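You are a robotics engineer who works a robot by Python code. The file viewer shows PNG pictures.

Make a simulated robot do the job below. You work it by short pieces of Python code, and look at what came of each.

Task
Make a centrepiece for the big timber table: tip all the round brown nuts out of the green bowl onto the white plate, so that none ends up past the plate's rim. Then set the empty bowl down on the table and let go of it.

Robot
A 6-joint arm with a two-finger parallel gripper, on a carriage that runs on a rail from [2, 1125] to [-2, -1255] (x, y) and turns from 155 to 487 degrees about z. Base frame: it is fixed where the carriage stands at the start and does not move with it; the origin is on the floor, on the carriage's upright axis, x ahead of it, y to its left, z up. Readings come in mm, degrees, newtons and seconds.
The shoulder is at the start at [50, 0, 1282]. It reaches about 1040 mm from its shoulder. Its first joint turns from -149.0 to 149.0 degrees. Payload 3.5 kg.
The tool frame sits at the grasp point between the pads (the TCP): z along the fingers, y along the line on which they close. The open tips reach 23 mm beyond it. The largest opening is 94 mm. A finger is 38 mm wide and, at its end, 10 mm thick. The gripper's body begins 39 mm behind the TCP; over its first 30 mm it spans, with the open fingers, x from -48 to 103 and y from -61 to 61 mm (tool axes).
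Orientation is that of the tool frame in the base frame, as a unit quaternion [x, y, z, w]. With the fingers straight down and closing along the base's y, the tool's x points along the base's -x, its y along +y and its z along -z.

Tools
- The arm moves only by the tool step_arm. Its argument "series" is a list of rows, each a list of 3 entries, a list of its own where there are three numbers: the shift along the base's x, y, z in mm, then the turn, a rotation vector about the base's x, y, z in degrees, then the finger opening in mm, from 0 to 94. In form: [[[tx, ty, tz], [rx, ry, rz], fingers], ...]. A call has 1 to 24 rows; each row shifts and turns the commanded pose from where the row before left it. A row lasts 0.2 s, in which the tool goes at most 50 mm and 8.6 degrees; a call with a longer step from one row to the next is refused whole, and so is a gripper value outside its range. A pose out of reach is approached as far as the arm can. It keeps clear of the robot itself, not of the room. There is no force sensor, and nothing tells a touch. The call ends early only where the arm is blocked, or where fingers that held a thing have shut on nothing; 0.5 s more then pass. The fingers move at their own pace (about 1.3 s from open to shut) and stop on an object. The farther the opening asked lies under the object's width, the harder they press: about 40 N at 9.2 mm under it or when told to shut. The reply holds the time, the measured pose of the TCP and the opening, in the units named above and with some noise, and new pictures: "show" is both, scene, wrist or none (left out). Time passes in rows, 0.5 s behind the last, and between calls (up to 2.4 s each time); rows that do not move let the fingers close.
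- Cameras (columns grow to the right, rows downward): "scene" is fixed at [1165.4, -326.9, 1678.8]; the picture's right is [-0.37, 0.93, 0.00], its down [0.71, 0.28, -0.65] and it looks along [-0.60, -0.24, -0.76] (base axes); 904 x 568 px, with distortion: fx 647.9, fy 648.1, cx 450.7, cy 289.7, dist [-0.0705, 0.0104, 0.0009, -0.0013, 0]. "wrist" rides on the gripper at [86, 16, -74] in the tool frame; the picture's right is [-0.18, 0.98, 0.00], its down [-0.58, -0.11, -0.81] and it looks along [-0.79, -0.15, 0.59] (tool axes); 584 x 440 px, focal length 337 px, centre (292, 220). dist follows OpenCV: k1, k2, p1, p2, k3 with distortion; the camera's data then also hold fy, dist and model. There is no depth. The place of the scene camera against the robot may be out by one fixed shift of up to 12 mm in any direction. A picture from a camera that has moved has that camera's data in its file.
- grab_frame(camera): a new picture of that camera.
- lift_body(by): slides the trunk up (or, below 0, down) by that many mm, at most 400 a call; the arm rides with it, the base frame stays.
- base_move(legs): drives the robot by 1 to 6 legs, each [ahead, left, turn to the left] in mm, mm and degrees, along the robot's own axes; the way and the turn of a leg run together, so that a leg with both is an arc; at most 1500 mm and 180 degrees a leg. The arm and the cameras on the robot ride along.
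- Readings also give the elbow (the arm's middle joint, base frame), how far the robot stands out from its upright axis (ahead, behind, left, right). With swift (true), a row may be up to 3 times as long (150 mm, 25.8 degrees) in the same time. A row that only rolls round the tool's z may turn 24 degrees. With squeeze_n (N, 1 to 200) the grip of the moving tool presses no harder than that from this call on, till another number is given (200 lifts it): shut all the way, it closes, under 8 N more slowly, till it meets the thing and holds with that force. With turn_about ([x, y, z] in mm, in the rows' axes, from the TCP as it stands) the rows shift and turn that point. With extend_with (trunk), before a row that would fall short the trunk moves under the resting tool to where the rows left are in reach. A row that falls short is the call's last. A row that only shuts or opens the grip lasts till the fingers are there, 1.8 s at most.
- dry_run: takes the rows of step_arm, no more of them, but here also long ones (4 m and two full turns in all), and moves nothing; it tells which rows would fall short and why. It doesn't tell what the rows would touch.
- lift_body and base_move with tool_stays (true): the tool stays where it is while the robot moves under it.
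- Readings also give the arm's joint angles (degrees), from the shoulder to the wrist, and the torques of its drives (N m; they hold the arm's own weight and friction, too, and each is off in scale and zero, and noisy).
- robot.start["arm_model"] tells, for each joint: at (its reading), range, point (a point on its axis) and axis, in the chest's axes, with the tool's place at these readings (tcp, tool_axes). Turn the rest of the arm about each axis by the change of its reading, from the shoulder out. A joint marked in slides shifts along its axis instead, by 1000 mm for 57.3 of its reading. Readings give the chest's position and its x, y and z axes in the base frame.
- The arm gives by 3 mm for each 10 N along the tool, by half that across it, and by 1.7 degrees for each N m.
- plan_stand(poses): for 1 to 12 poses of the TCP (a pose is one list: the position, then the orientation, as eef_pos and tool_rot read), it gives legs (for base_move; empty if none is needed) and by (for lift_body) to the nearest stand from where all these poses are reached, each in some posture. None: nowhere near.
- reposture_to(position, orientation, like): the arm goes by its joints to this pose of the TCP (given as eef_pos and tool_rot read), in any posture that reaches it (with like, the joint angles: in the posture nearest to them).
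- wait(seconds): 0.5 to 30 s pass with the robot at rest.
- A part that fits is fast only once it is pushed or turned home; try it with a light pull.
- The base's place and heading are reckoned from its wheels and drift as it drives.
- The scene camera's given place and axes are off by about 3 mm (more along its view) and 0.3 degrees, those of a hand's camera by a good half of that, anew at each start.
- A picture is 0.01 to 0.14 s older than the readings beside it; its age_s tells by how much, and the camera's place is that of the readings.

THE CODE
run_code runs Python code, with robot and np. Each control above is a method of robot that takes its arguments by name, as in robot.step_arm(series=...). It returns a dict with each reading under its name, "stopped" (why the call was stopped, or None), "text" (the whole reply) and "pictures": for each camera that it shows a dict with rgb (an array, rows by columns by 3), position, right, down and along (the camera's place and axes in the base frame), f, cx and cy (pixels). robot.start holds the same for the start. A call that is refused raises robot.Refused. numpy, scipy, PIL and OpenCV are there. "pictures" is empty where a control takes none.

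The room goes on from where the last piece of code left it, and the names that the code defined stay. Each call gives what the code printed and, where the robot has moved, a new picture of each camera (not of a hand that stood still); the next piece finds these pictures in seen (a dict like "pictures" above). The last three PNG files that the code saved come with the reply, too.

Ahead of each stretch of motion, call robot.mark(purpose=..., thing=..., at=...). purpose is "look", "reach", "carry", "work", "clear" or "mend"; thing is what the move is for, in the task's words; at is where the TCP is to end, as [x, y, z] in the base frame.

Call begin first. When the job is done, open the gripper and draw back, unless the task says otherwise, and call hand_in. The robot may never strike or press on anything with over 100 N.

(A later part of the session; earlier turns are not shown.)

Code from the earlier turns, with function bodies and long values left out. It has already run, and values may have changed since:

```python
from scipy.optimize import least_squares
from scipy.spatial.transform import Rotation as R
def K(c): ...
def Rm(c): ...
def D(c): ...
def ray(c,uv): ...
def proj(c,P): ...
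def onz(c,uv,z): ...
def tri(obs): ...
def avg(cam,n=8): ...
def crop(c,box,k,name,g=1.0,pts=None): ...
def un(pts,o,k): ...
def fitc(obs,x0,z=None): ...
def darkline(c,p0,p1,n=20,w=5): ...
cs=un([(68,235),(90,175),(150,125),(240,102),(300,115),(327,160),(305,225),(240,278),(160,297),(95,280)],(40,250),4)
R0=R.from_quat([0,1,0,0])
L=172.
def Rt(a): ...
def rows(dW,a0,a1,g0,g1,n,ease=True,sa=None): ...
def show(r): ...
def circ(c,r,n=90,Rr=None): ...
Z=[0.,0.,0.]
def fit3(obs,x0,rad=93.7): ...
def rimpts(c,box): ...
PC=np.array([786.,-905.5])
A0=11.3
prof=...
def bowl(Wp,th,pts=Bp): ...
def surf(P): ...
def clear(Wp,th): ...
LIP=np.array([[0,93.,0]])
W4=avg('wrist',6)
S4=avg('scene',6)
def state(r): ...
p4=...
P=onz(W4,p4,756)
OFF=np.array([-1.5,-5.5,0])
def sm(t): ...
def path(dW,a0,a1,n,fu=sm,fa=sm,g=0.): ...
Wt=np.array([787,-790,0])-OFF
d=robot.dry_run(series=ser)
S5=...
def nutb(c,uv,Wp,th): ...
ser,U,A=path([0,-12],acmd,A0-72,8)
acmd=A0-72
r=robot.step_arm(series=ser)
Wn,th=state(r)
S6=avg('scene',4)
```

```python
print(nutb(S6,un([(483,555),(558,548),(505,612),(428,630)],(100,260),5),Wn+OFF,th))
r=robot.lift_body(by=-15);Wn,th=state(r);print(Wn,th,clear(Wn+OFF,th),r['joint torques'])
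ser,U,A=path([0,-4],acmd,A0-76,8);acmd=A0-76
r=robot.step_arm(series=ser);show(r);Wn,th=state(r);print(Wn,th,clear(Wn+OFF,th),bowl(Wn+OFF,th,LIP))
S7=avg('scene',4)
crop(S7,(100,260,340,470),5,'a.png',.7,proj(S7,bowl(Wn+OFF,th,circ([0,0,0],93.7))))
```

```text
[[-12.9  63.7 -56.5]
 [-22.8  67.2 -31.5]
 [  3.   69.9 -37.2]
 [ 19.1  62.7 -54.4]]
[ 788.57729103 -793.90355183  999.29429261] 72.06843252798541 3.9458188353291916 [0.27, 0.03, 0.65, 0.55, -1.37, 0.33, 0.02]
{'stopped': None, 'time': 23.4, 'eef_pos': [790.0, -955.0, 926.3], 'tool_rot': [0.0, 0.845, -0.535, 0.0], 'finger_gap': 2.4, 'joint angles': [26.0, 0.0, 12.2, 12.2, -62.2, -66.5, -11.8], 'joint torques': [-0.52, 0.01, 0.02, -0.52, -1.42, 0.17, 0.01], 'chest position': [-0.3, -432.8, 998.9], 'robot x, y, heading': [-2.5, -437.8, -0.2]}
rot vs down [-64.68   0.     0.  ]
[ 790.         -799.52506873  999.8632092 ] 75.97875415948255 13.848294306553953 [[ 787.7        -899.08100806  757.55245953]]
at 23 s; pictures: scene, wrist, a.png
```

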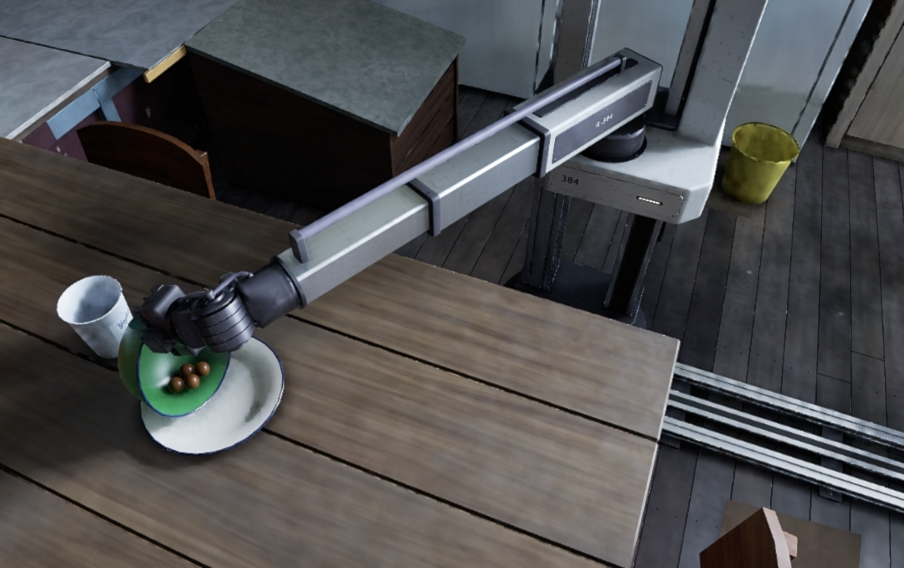

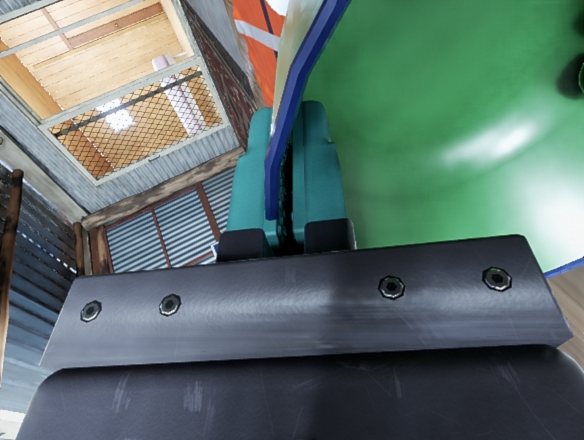

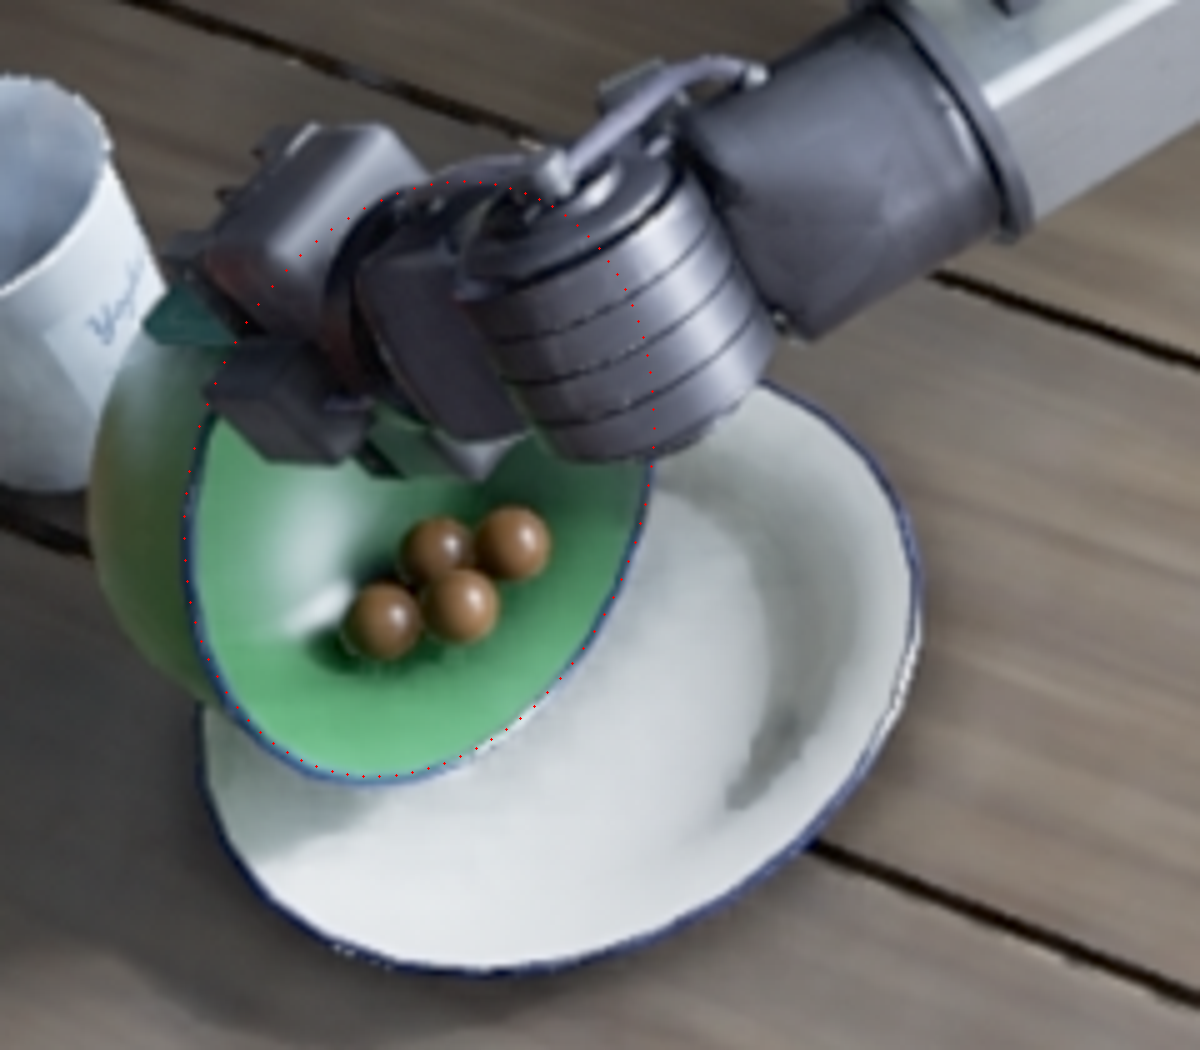

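```python
r=robot.lift_body(by=-11);Wn,th=state(r);print(Wn,th,clear(Wn+OFF,th),r['joint torques'])
ser,U,A=path([0,8],acmd,A0-81,12);acmd=A0-81
r=robot.step_arm(series=ser);show(r);Wn,th=state(r);print(Wn,th,clear(Wn+OFF,th),bowl(Wn+OFF,th,LIP))
S8=avg('scene',1)
crop(S8,(100,260,340,470),5,'a.png',.7,proj(S8,bowl(Wn+OFF,th,circ([0,0,0],93.7))))
```

```text
[ 790.88399382 -798.22522417  987.16330761] 75.97873164622375 1.148337396695979 [-0.23, 0.01, 0.47, 0.41, -1.26, 0.24, -0.06]
{'stopped': None, 'time': 26.7, 'eef_pos': [790.8, -952.4, 928.1], 'tool_rot': [0.001, 0.822, -0.57, 0.002], 'finger_gap': 2.4, 'joint angles': [25.6, 0.0, 12.1, 12.1, -67.5, -65.9, -9.3], 'joint torques': [-0.3, 0.0, -0.08, -0.14, -1.44, 0.2, 0.0], 'chest position': [-0.7, -433.7, 988.8], 'robot x, y, heading': [-2.5, -437.8, -0.2]}
rot vs down [-69.48  -0.24  -0.12]
[ 790.43076148 -791.31643022  988.398816  ] 80.7771288526189 11.473214172034886 [[ 788.13076148 -910.81191679  754.80504859]]
at 27 s; pictures: scene, wrist, a.png
```

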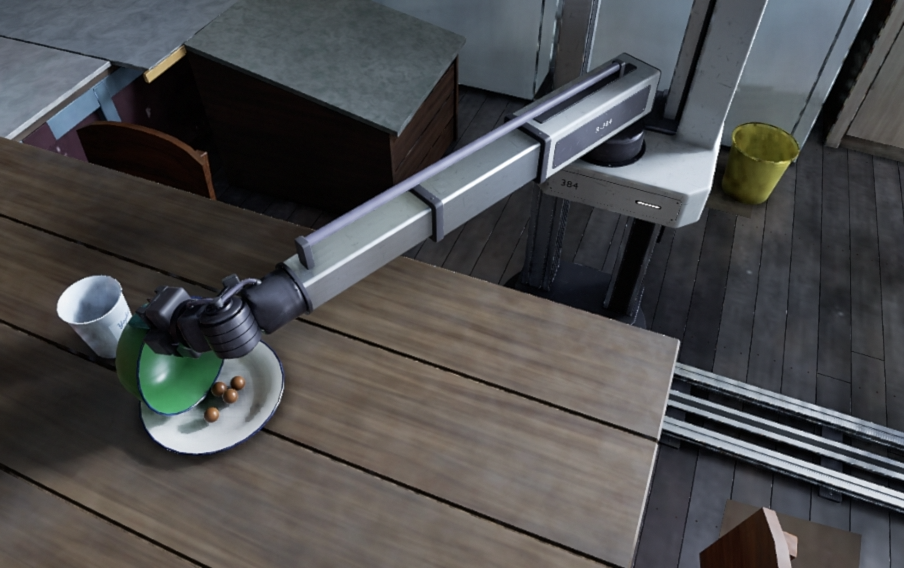

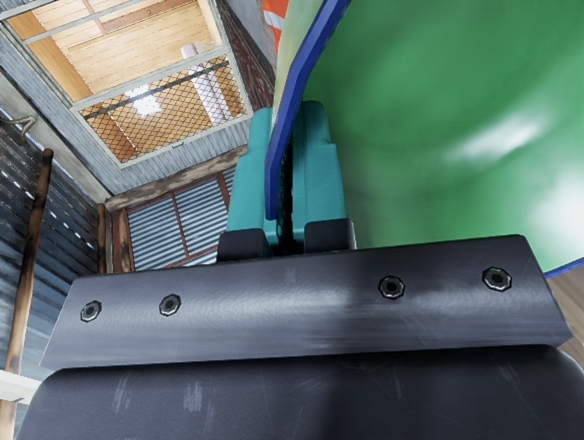

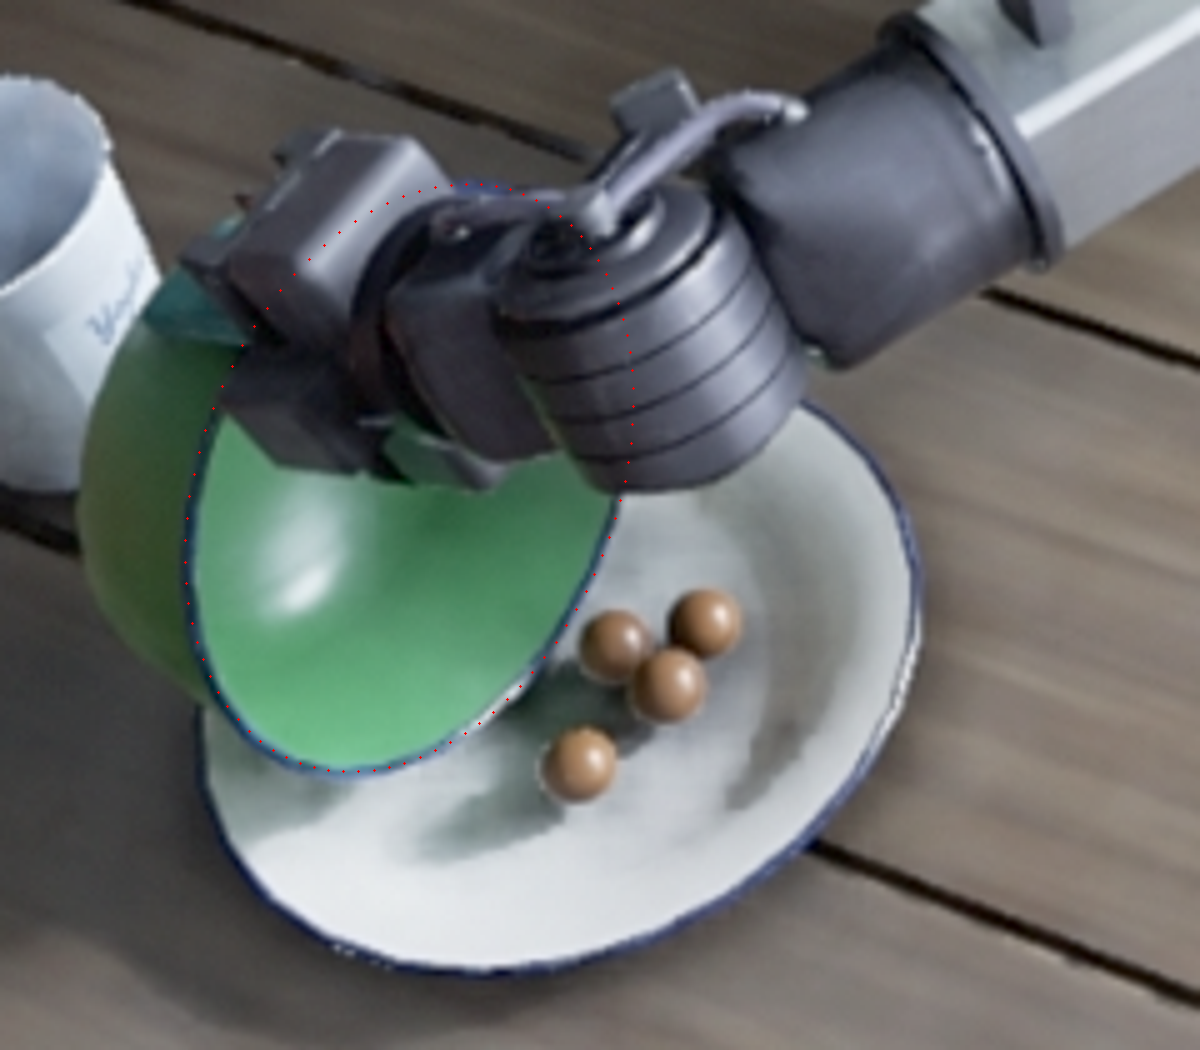

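```python
def clear2(Wp,th):
    P=bowl(Wp,th);z=np.where(np.linalg.norm(P[:,:2]-PC,axis=1)<95,770,surf(P));return (P[:,2]-z).min()
We=np.array([703,-715,966.])-OFF
ser,U,A=path(We[:2]-Wn[:2],acmd,11.5,16)
mc=min(clear2(Wn+OFF+u+[0,0,80],A0-a) for u,a in zip(U,A));print(mc)
d=robot.dry_run(series=ser);print(d['text'])
if mc>12 and 'every row' in d['text']:
    robot.mark(purpose='carry',thing='empty green bowl',at=(We+Rt(11.5).apply([0,0,L])).round().tolist())
    r=robot.lift_body(by=80)
    r=robot.step_arm(series=ser);acmd=11.5;show(r);Wn,th=state(r);print(Wn,th)
    zc=(Wn[2]+r['chest position'][2])/2
    if r['stopped'] is None and abs(th)<1.5:
        r=robot.lift_body(by=float(966.3-zc));show(r);Wn,th=state(r);print(Wn,th)
    S9=avg('scene',3)
    crop(S9,(120,270,500,500),3,'a.png',.7,proj(S9,bowl(Wn+OFF,th,circ([0,0,0],93.7))))
```

```text
13.711939711889045
every row is in reach
{'stopped': None, 'time': 32.9, 'eef_pos': [705.5, -675.9, 900.2], 'tool_rot': [0.001, 0.995, 0.097, 0.002], 'finger_gap': 2.4, 'joint angles': [22.6, 0.0, 8.9, 8.9, 10.4, -94.1, -22.3], 'joint torques': [0.33, -0.01, 0.38, -0.01, 0.44, -0.18, 0.01], 'chest position': [0.4, -434.2, 1068.7], 'robot x, y, heading': [-2.5, -437.8, -0.2]}
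rot vs down [11.14 -0.23 -0.11]
[ 704.78166902 -709.11910792 1068.96011042] 0.16397047592147196
{'stopped': None, 'time': 34.7, 'eef_pos': [704.2, -674.7, 799.9], 'tool_rot': [0.002, 0.994, 0.109, 0.0], 'finger_gap': 2.6, 'joint angles': [22.9, 0.0, 8.9, 8.9, 11.6, -95.0, -22.4], 'joint torques': [1.55, -0.01, -0.65, -0.57, -1.22, 0.24, -0.09], 'chest position': [-3.0, -432.7, 965.9], 'robot x, y, heading': [-4.2, -435.0, -0.1]}
rot vs down [12.52  0.   -0.23]
[ 704.12500208 -711.97396864  967.8126131 ] -1.215851122404798
at 35 s; pictures: scene, wrist, a.png
```

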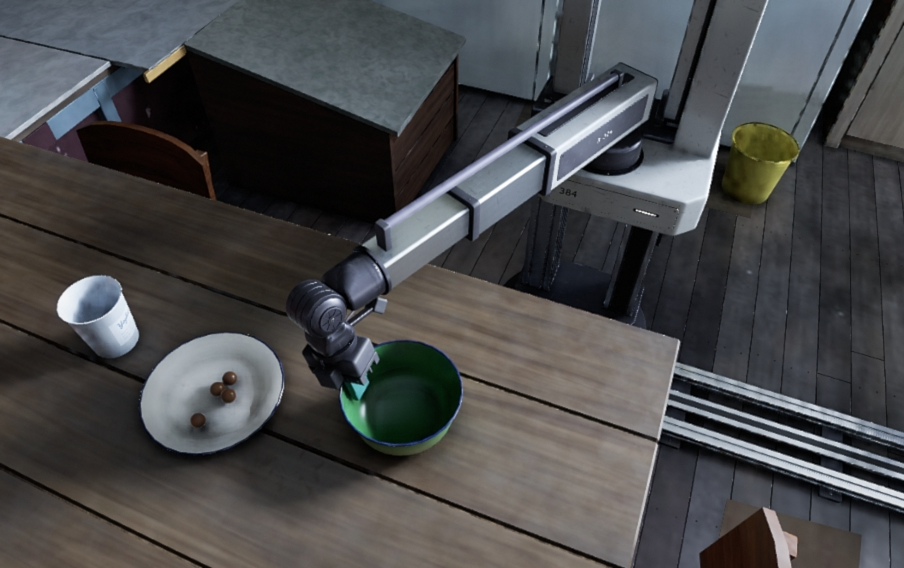

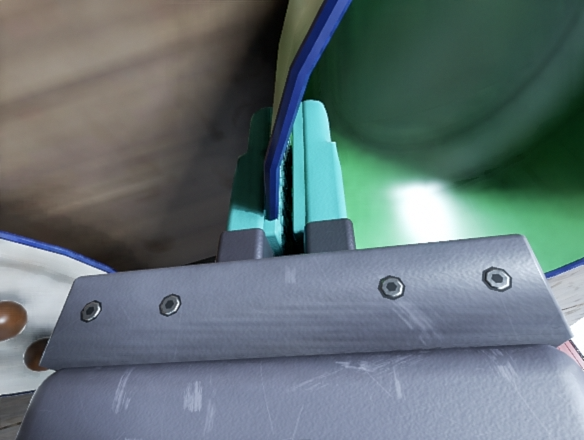

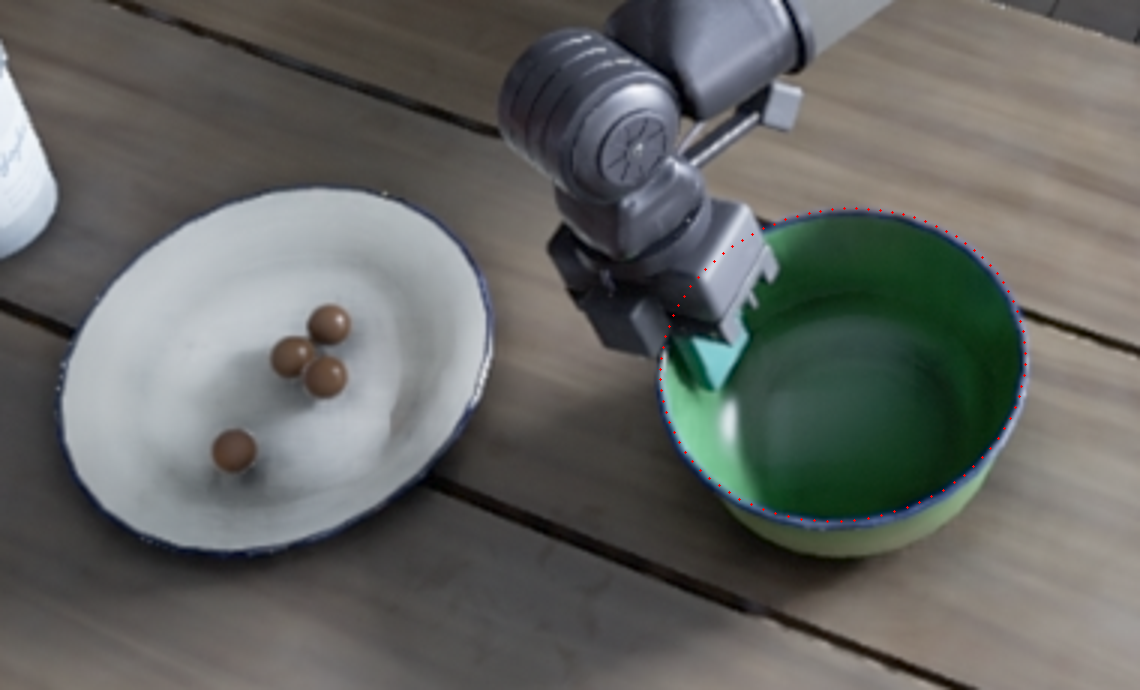

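```python
robot.mark(purpose='clear',thing='empty green bowl',at=[705,-675,970])
r=robot.step_arm(series=[[Z,Z,55]]);show(r)
if r['finger_gap']>45:
    r=robot.lift_body(by=170);show(r)
Sa=avg('scene',3)
crop(Sa,(40,250,500,500),3,'a.png',.7,np.r_[proj(Sa,circ([786,-905.5,756],119.5)),cs])
```

```text
{'stopped': None, 'time': 35.8, 'eef_pos': [704.2, -675.8, 796.2], 'tool_rot': [0.002, 0.995, 0.1, 0.0], 'finger_gap': 54.5, 'joint angles': [22.7, 0.0, 8.9, 8.9, 10.7, -94.4, -22.2], 'joint torques': [-0.25, 0.0, 0.06, 0.08, 0.17, -0.11, 0.01], 'chest position': [-1.4, -433.5, 965.1], 'robot x, y, heading': [-4.2, -435.1, -0.1]}
rot vs down [11.48  0.   -0.23]
{'stopped': None, 'time': 38.3, 'eef_pos': [703.4, -674.6, 966.5], 'tool_rot': [0.002, 0.995, 0.1, 0.0], 'finger_gap': 54.5, 'joint angles': [22.7, 0.0, 8.9, 8.9, 10.7, -94.4, -22.2], 'joint torques': [0.18, 0.01, 0.07, 0.07, 0.24, -0.11, 0.01], 'chest position': [-1.1, -433.9, 1135.2], 'robot x, y, heading': [-4.2, -435.1, -0.1]}
rot vs down [11.48  0.   -0.23]
at 38 s; pictures: scene, wrist, a.png
```

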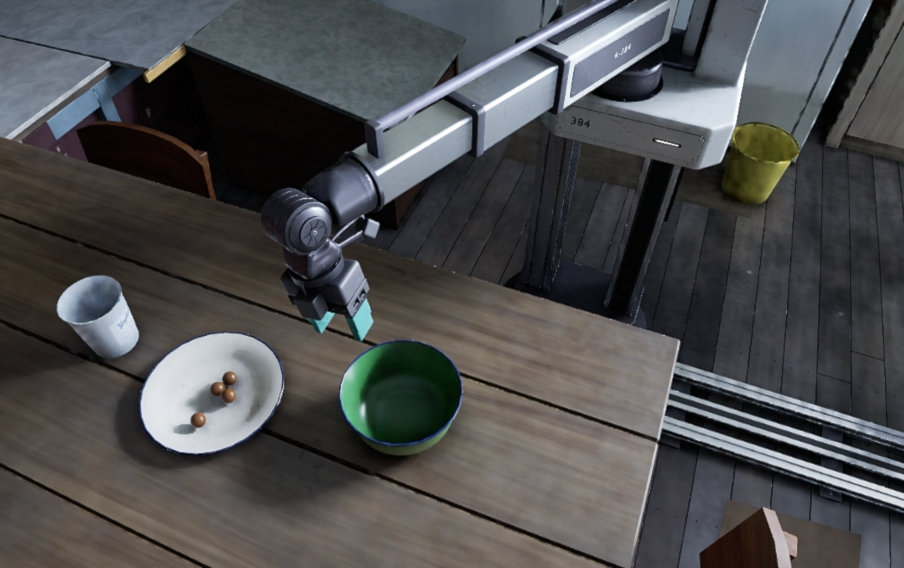

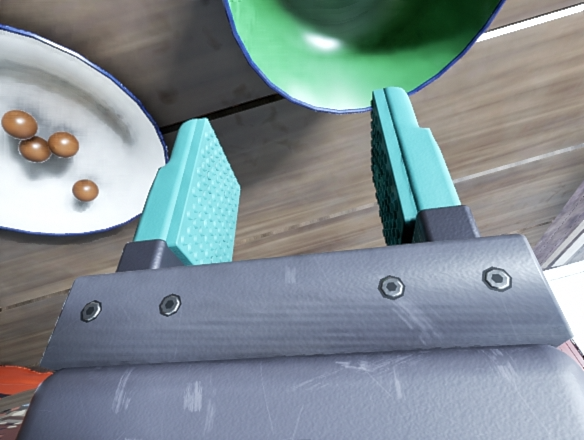

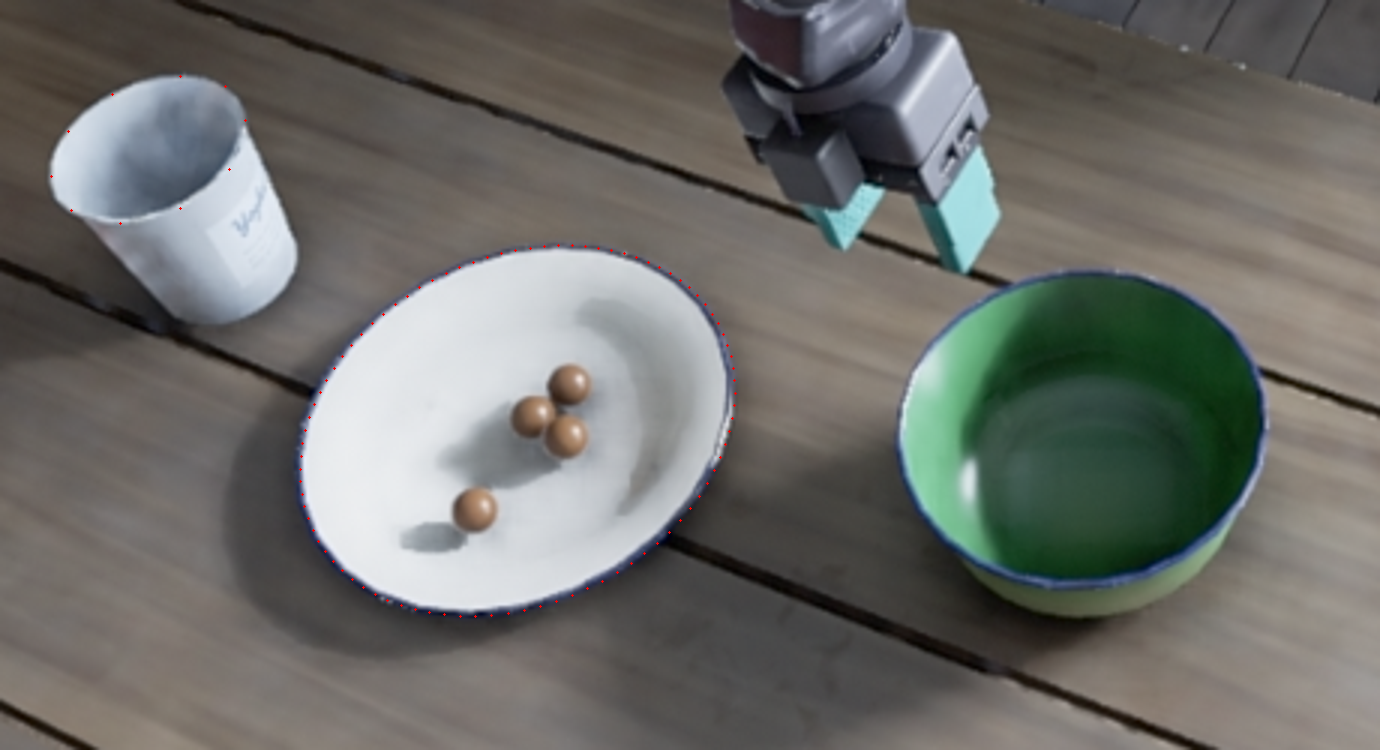

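Request:
hand_in()

```text
Handed in.
```

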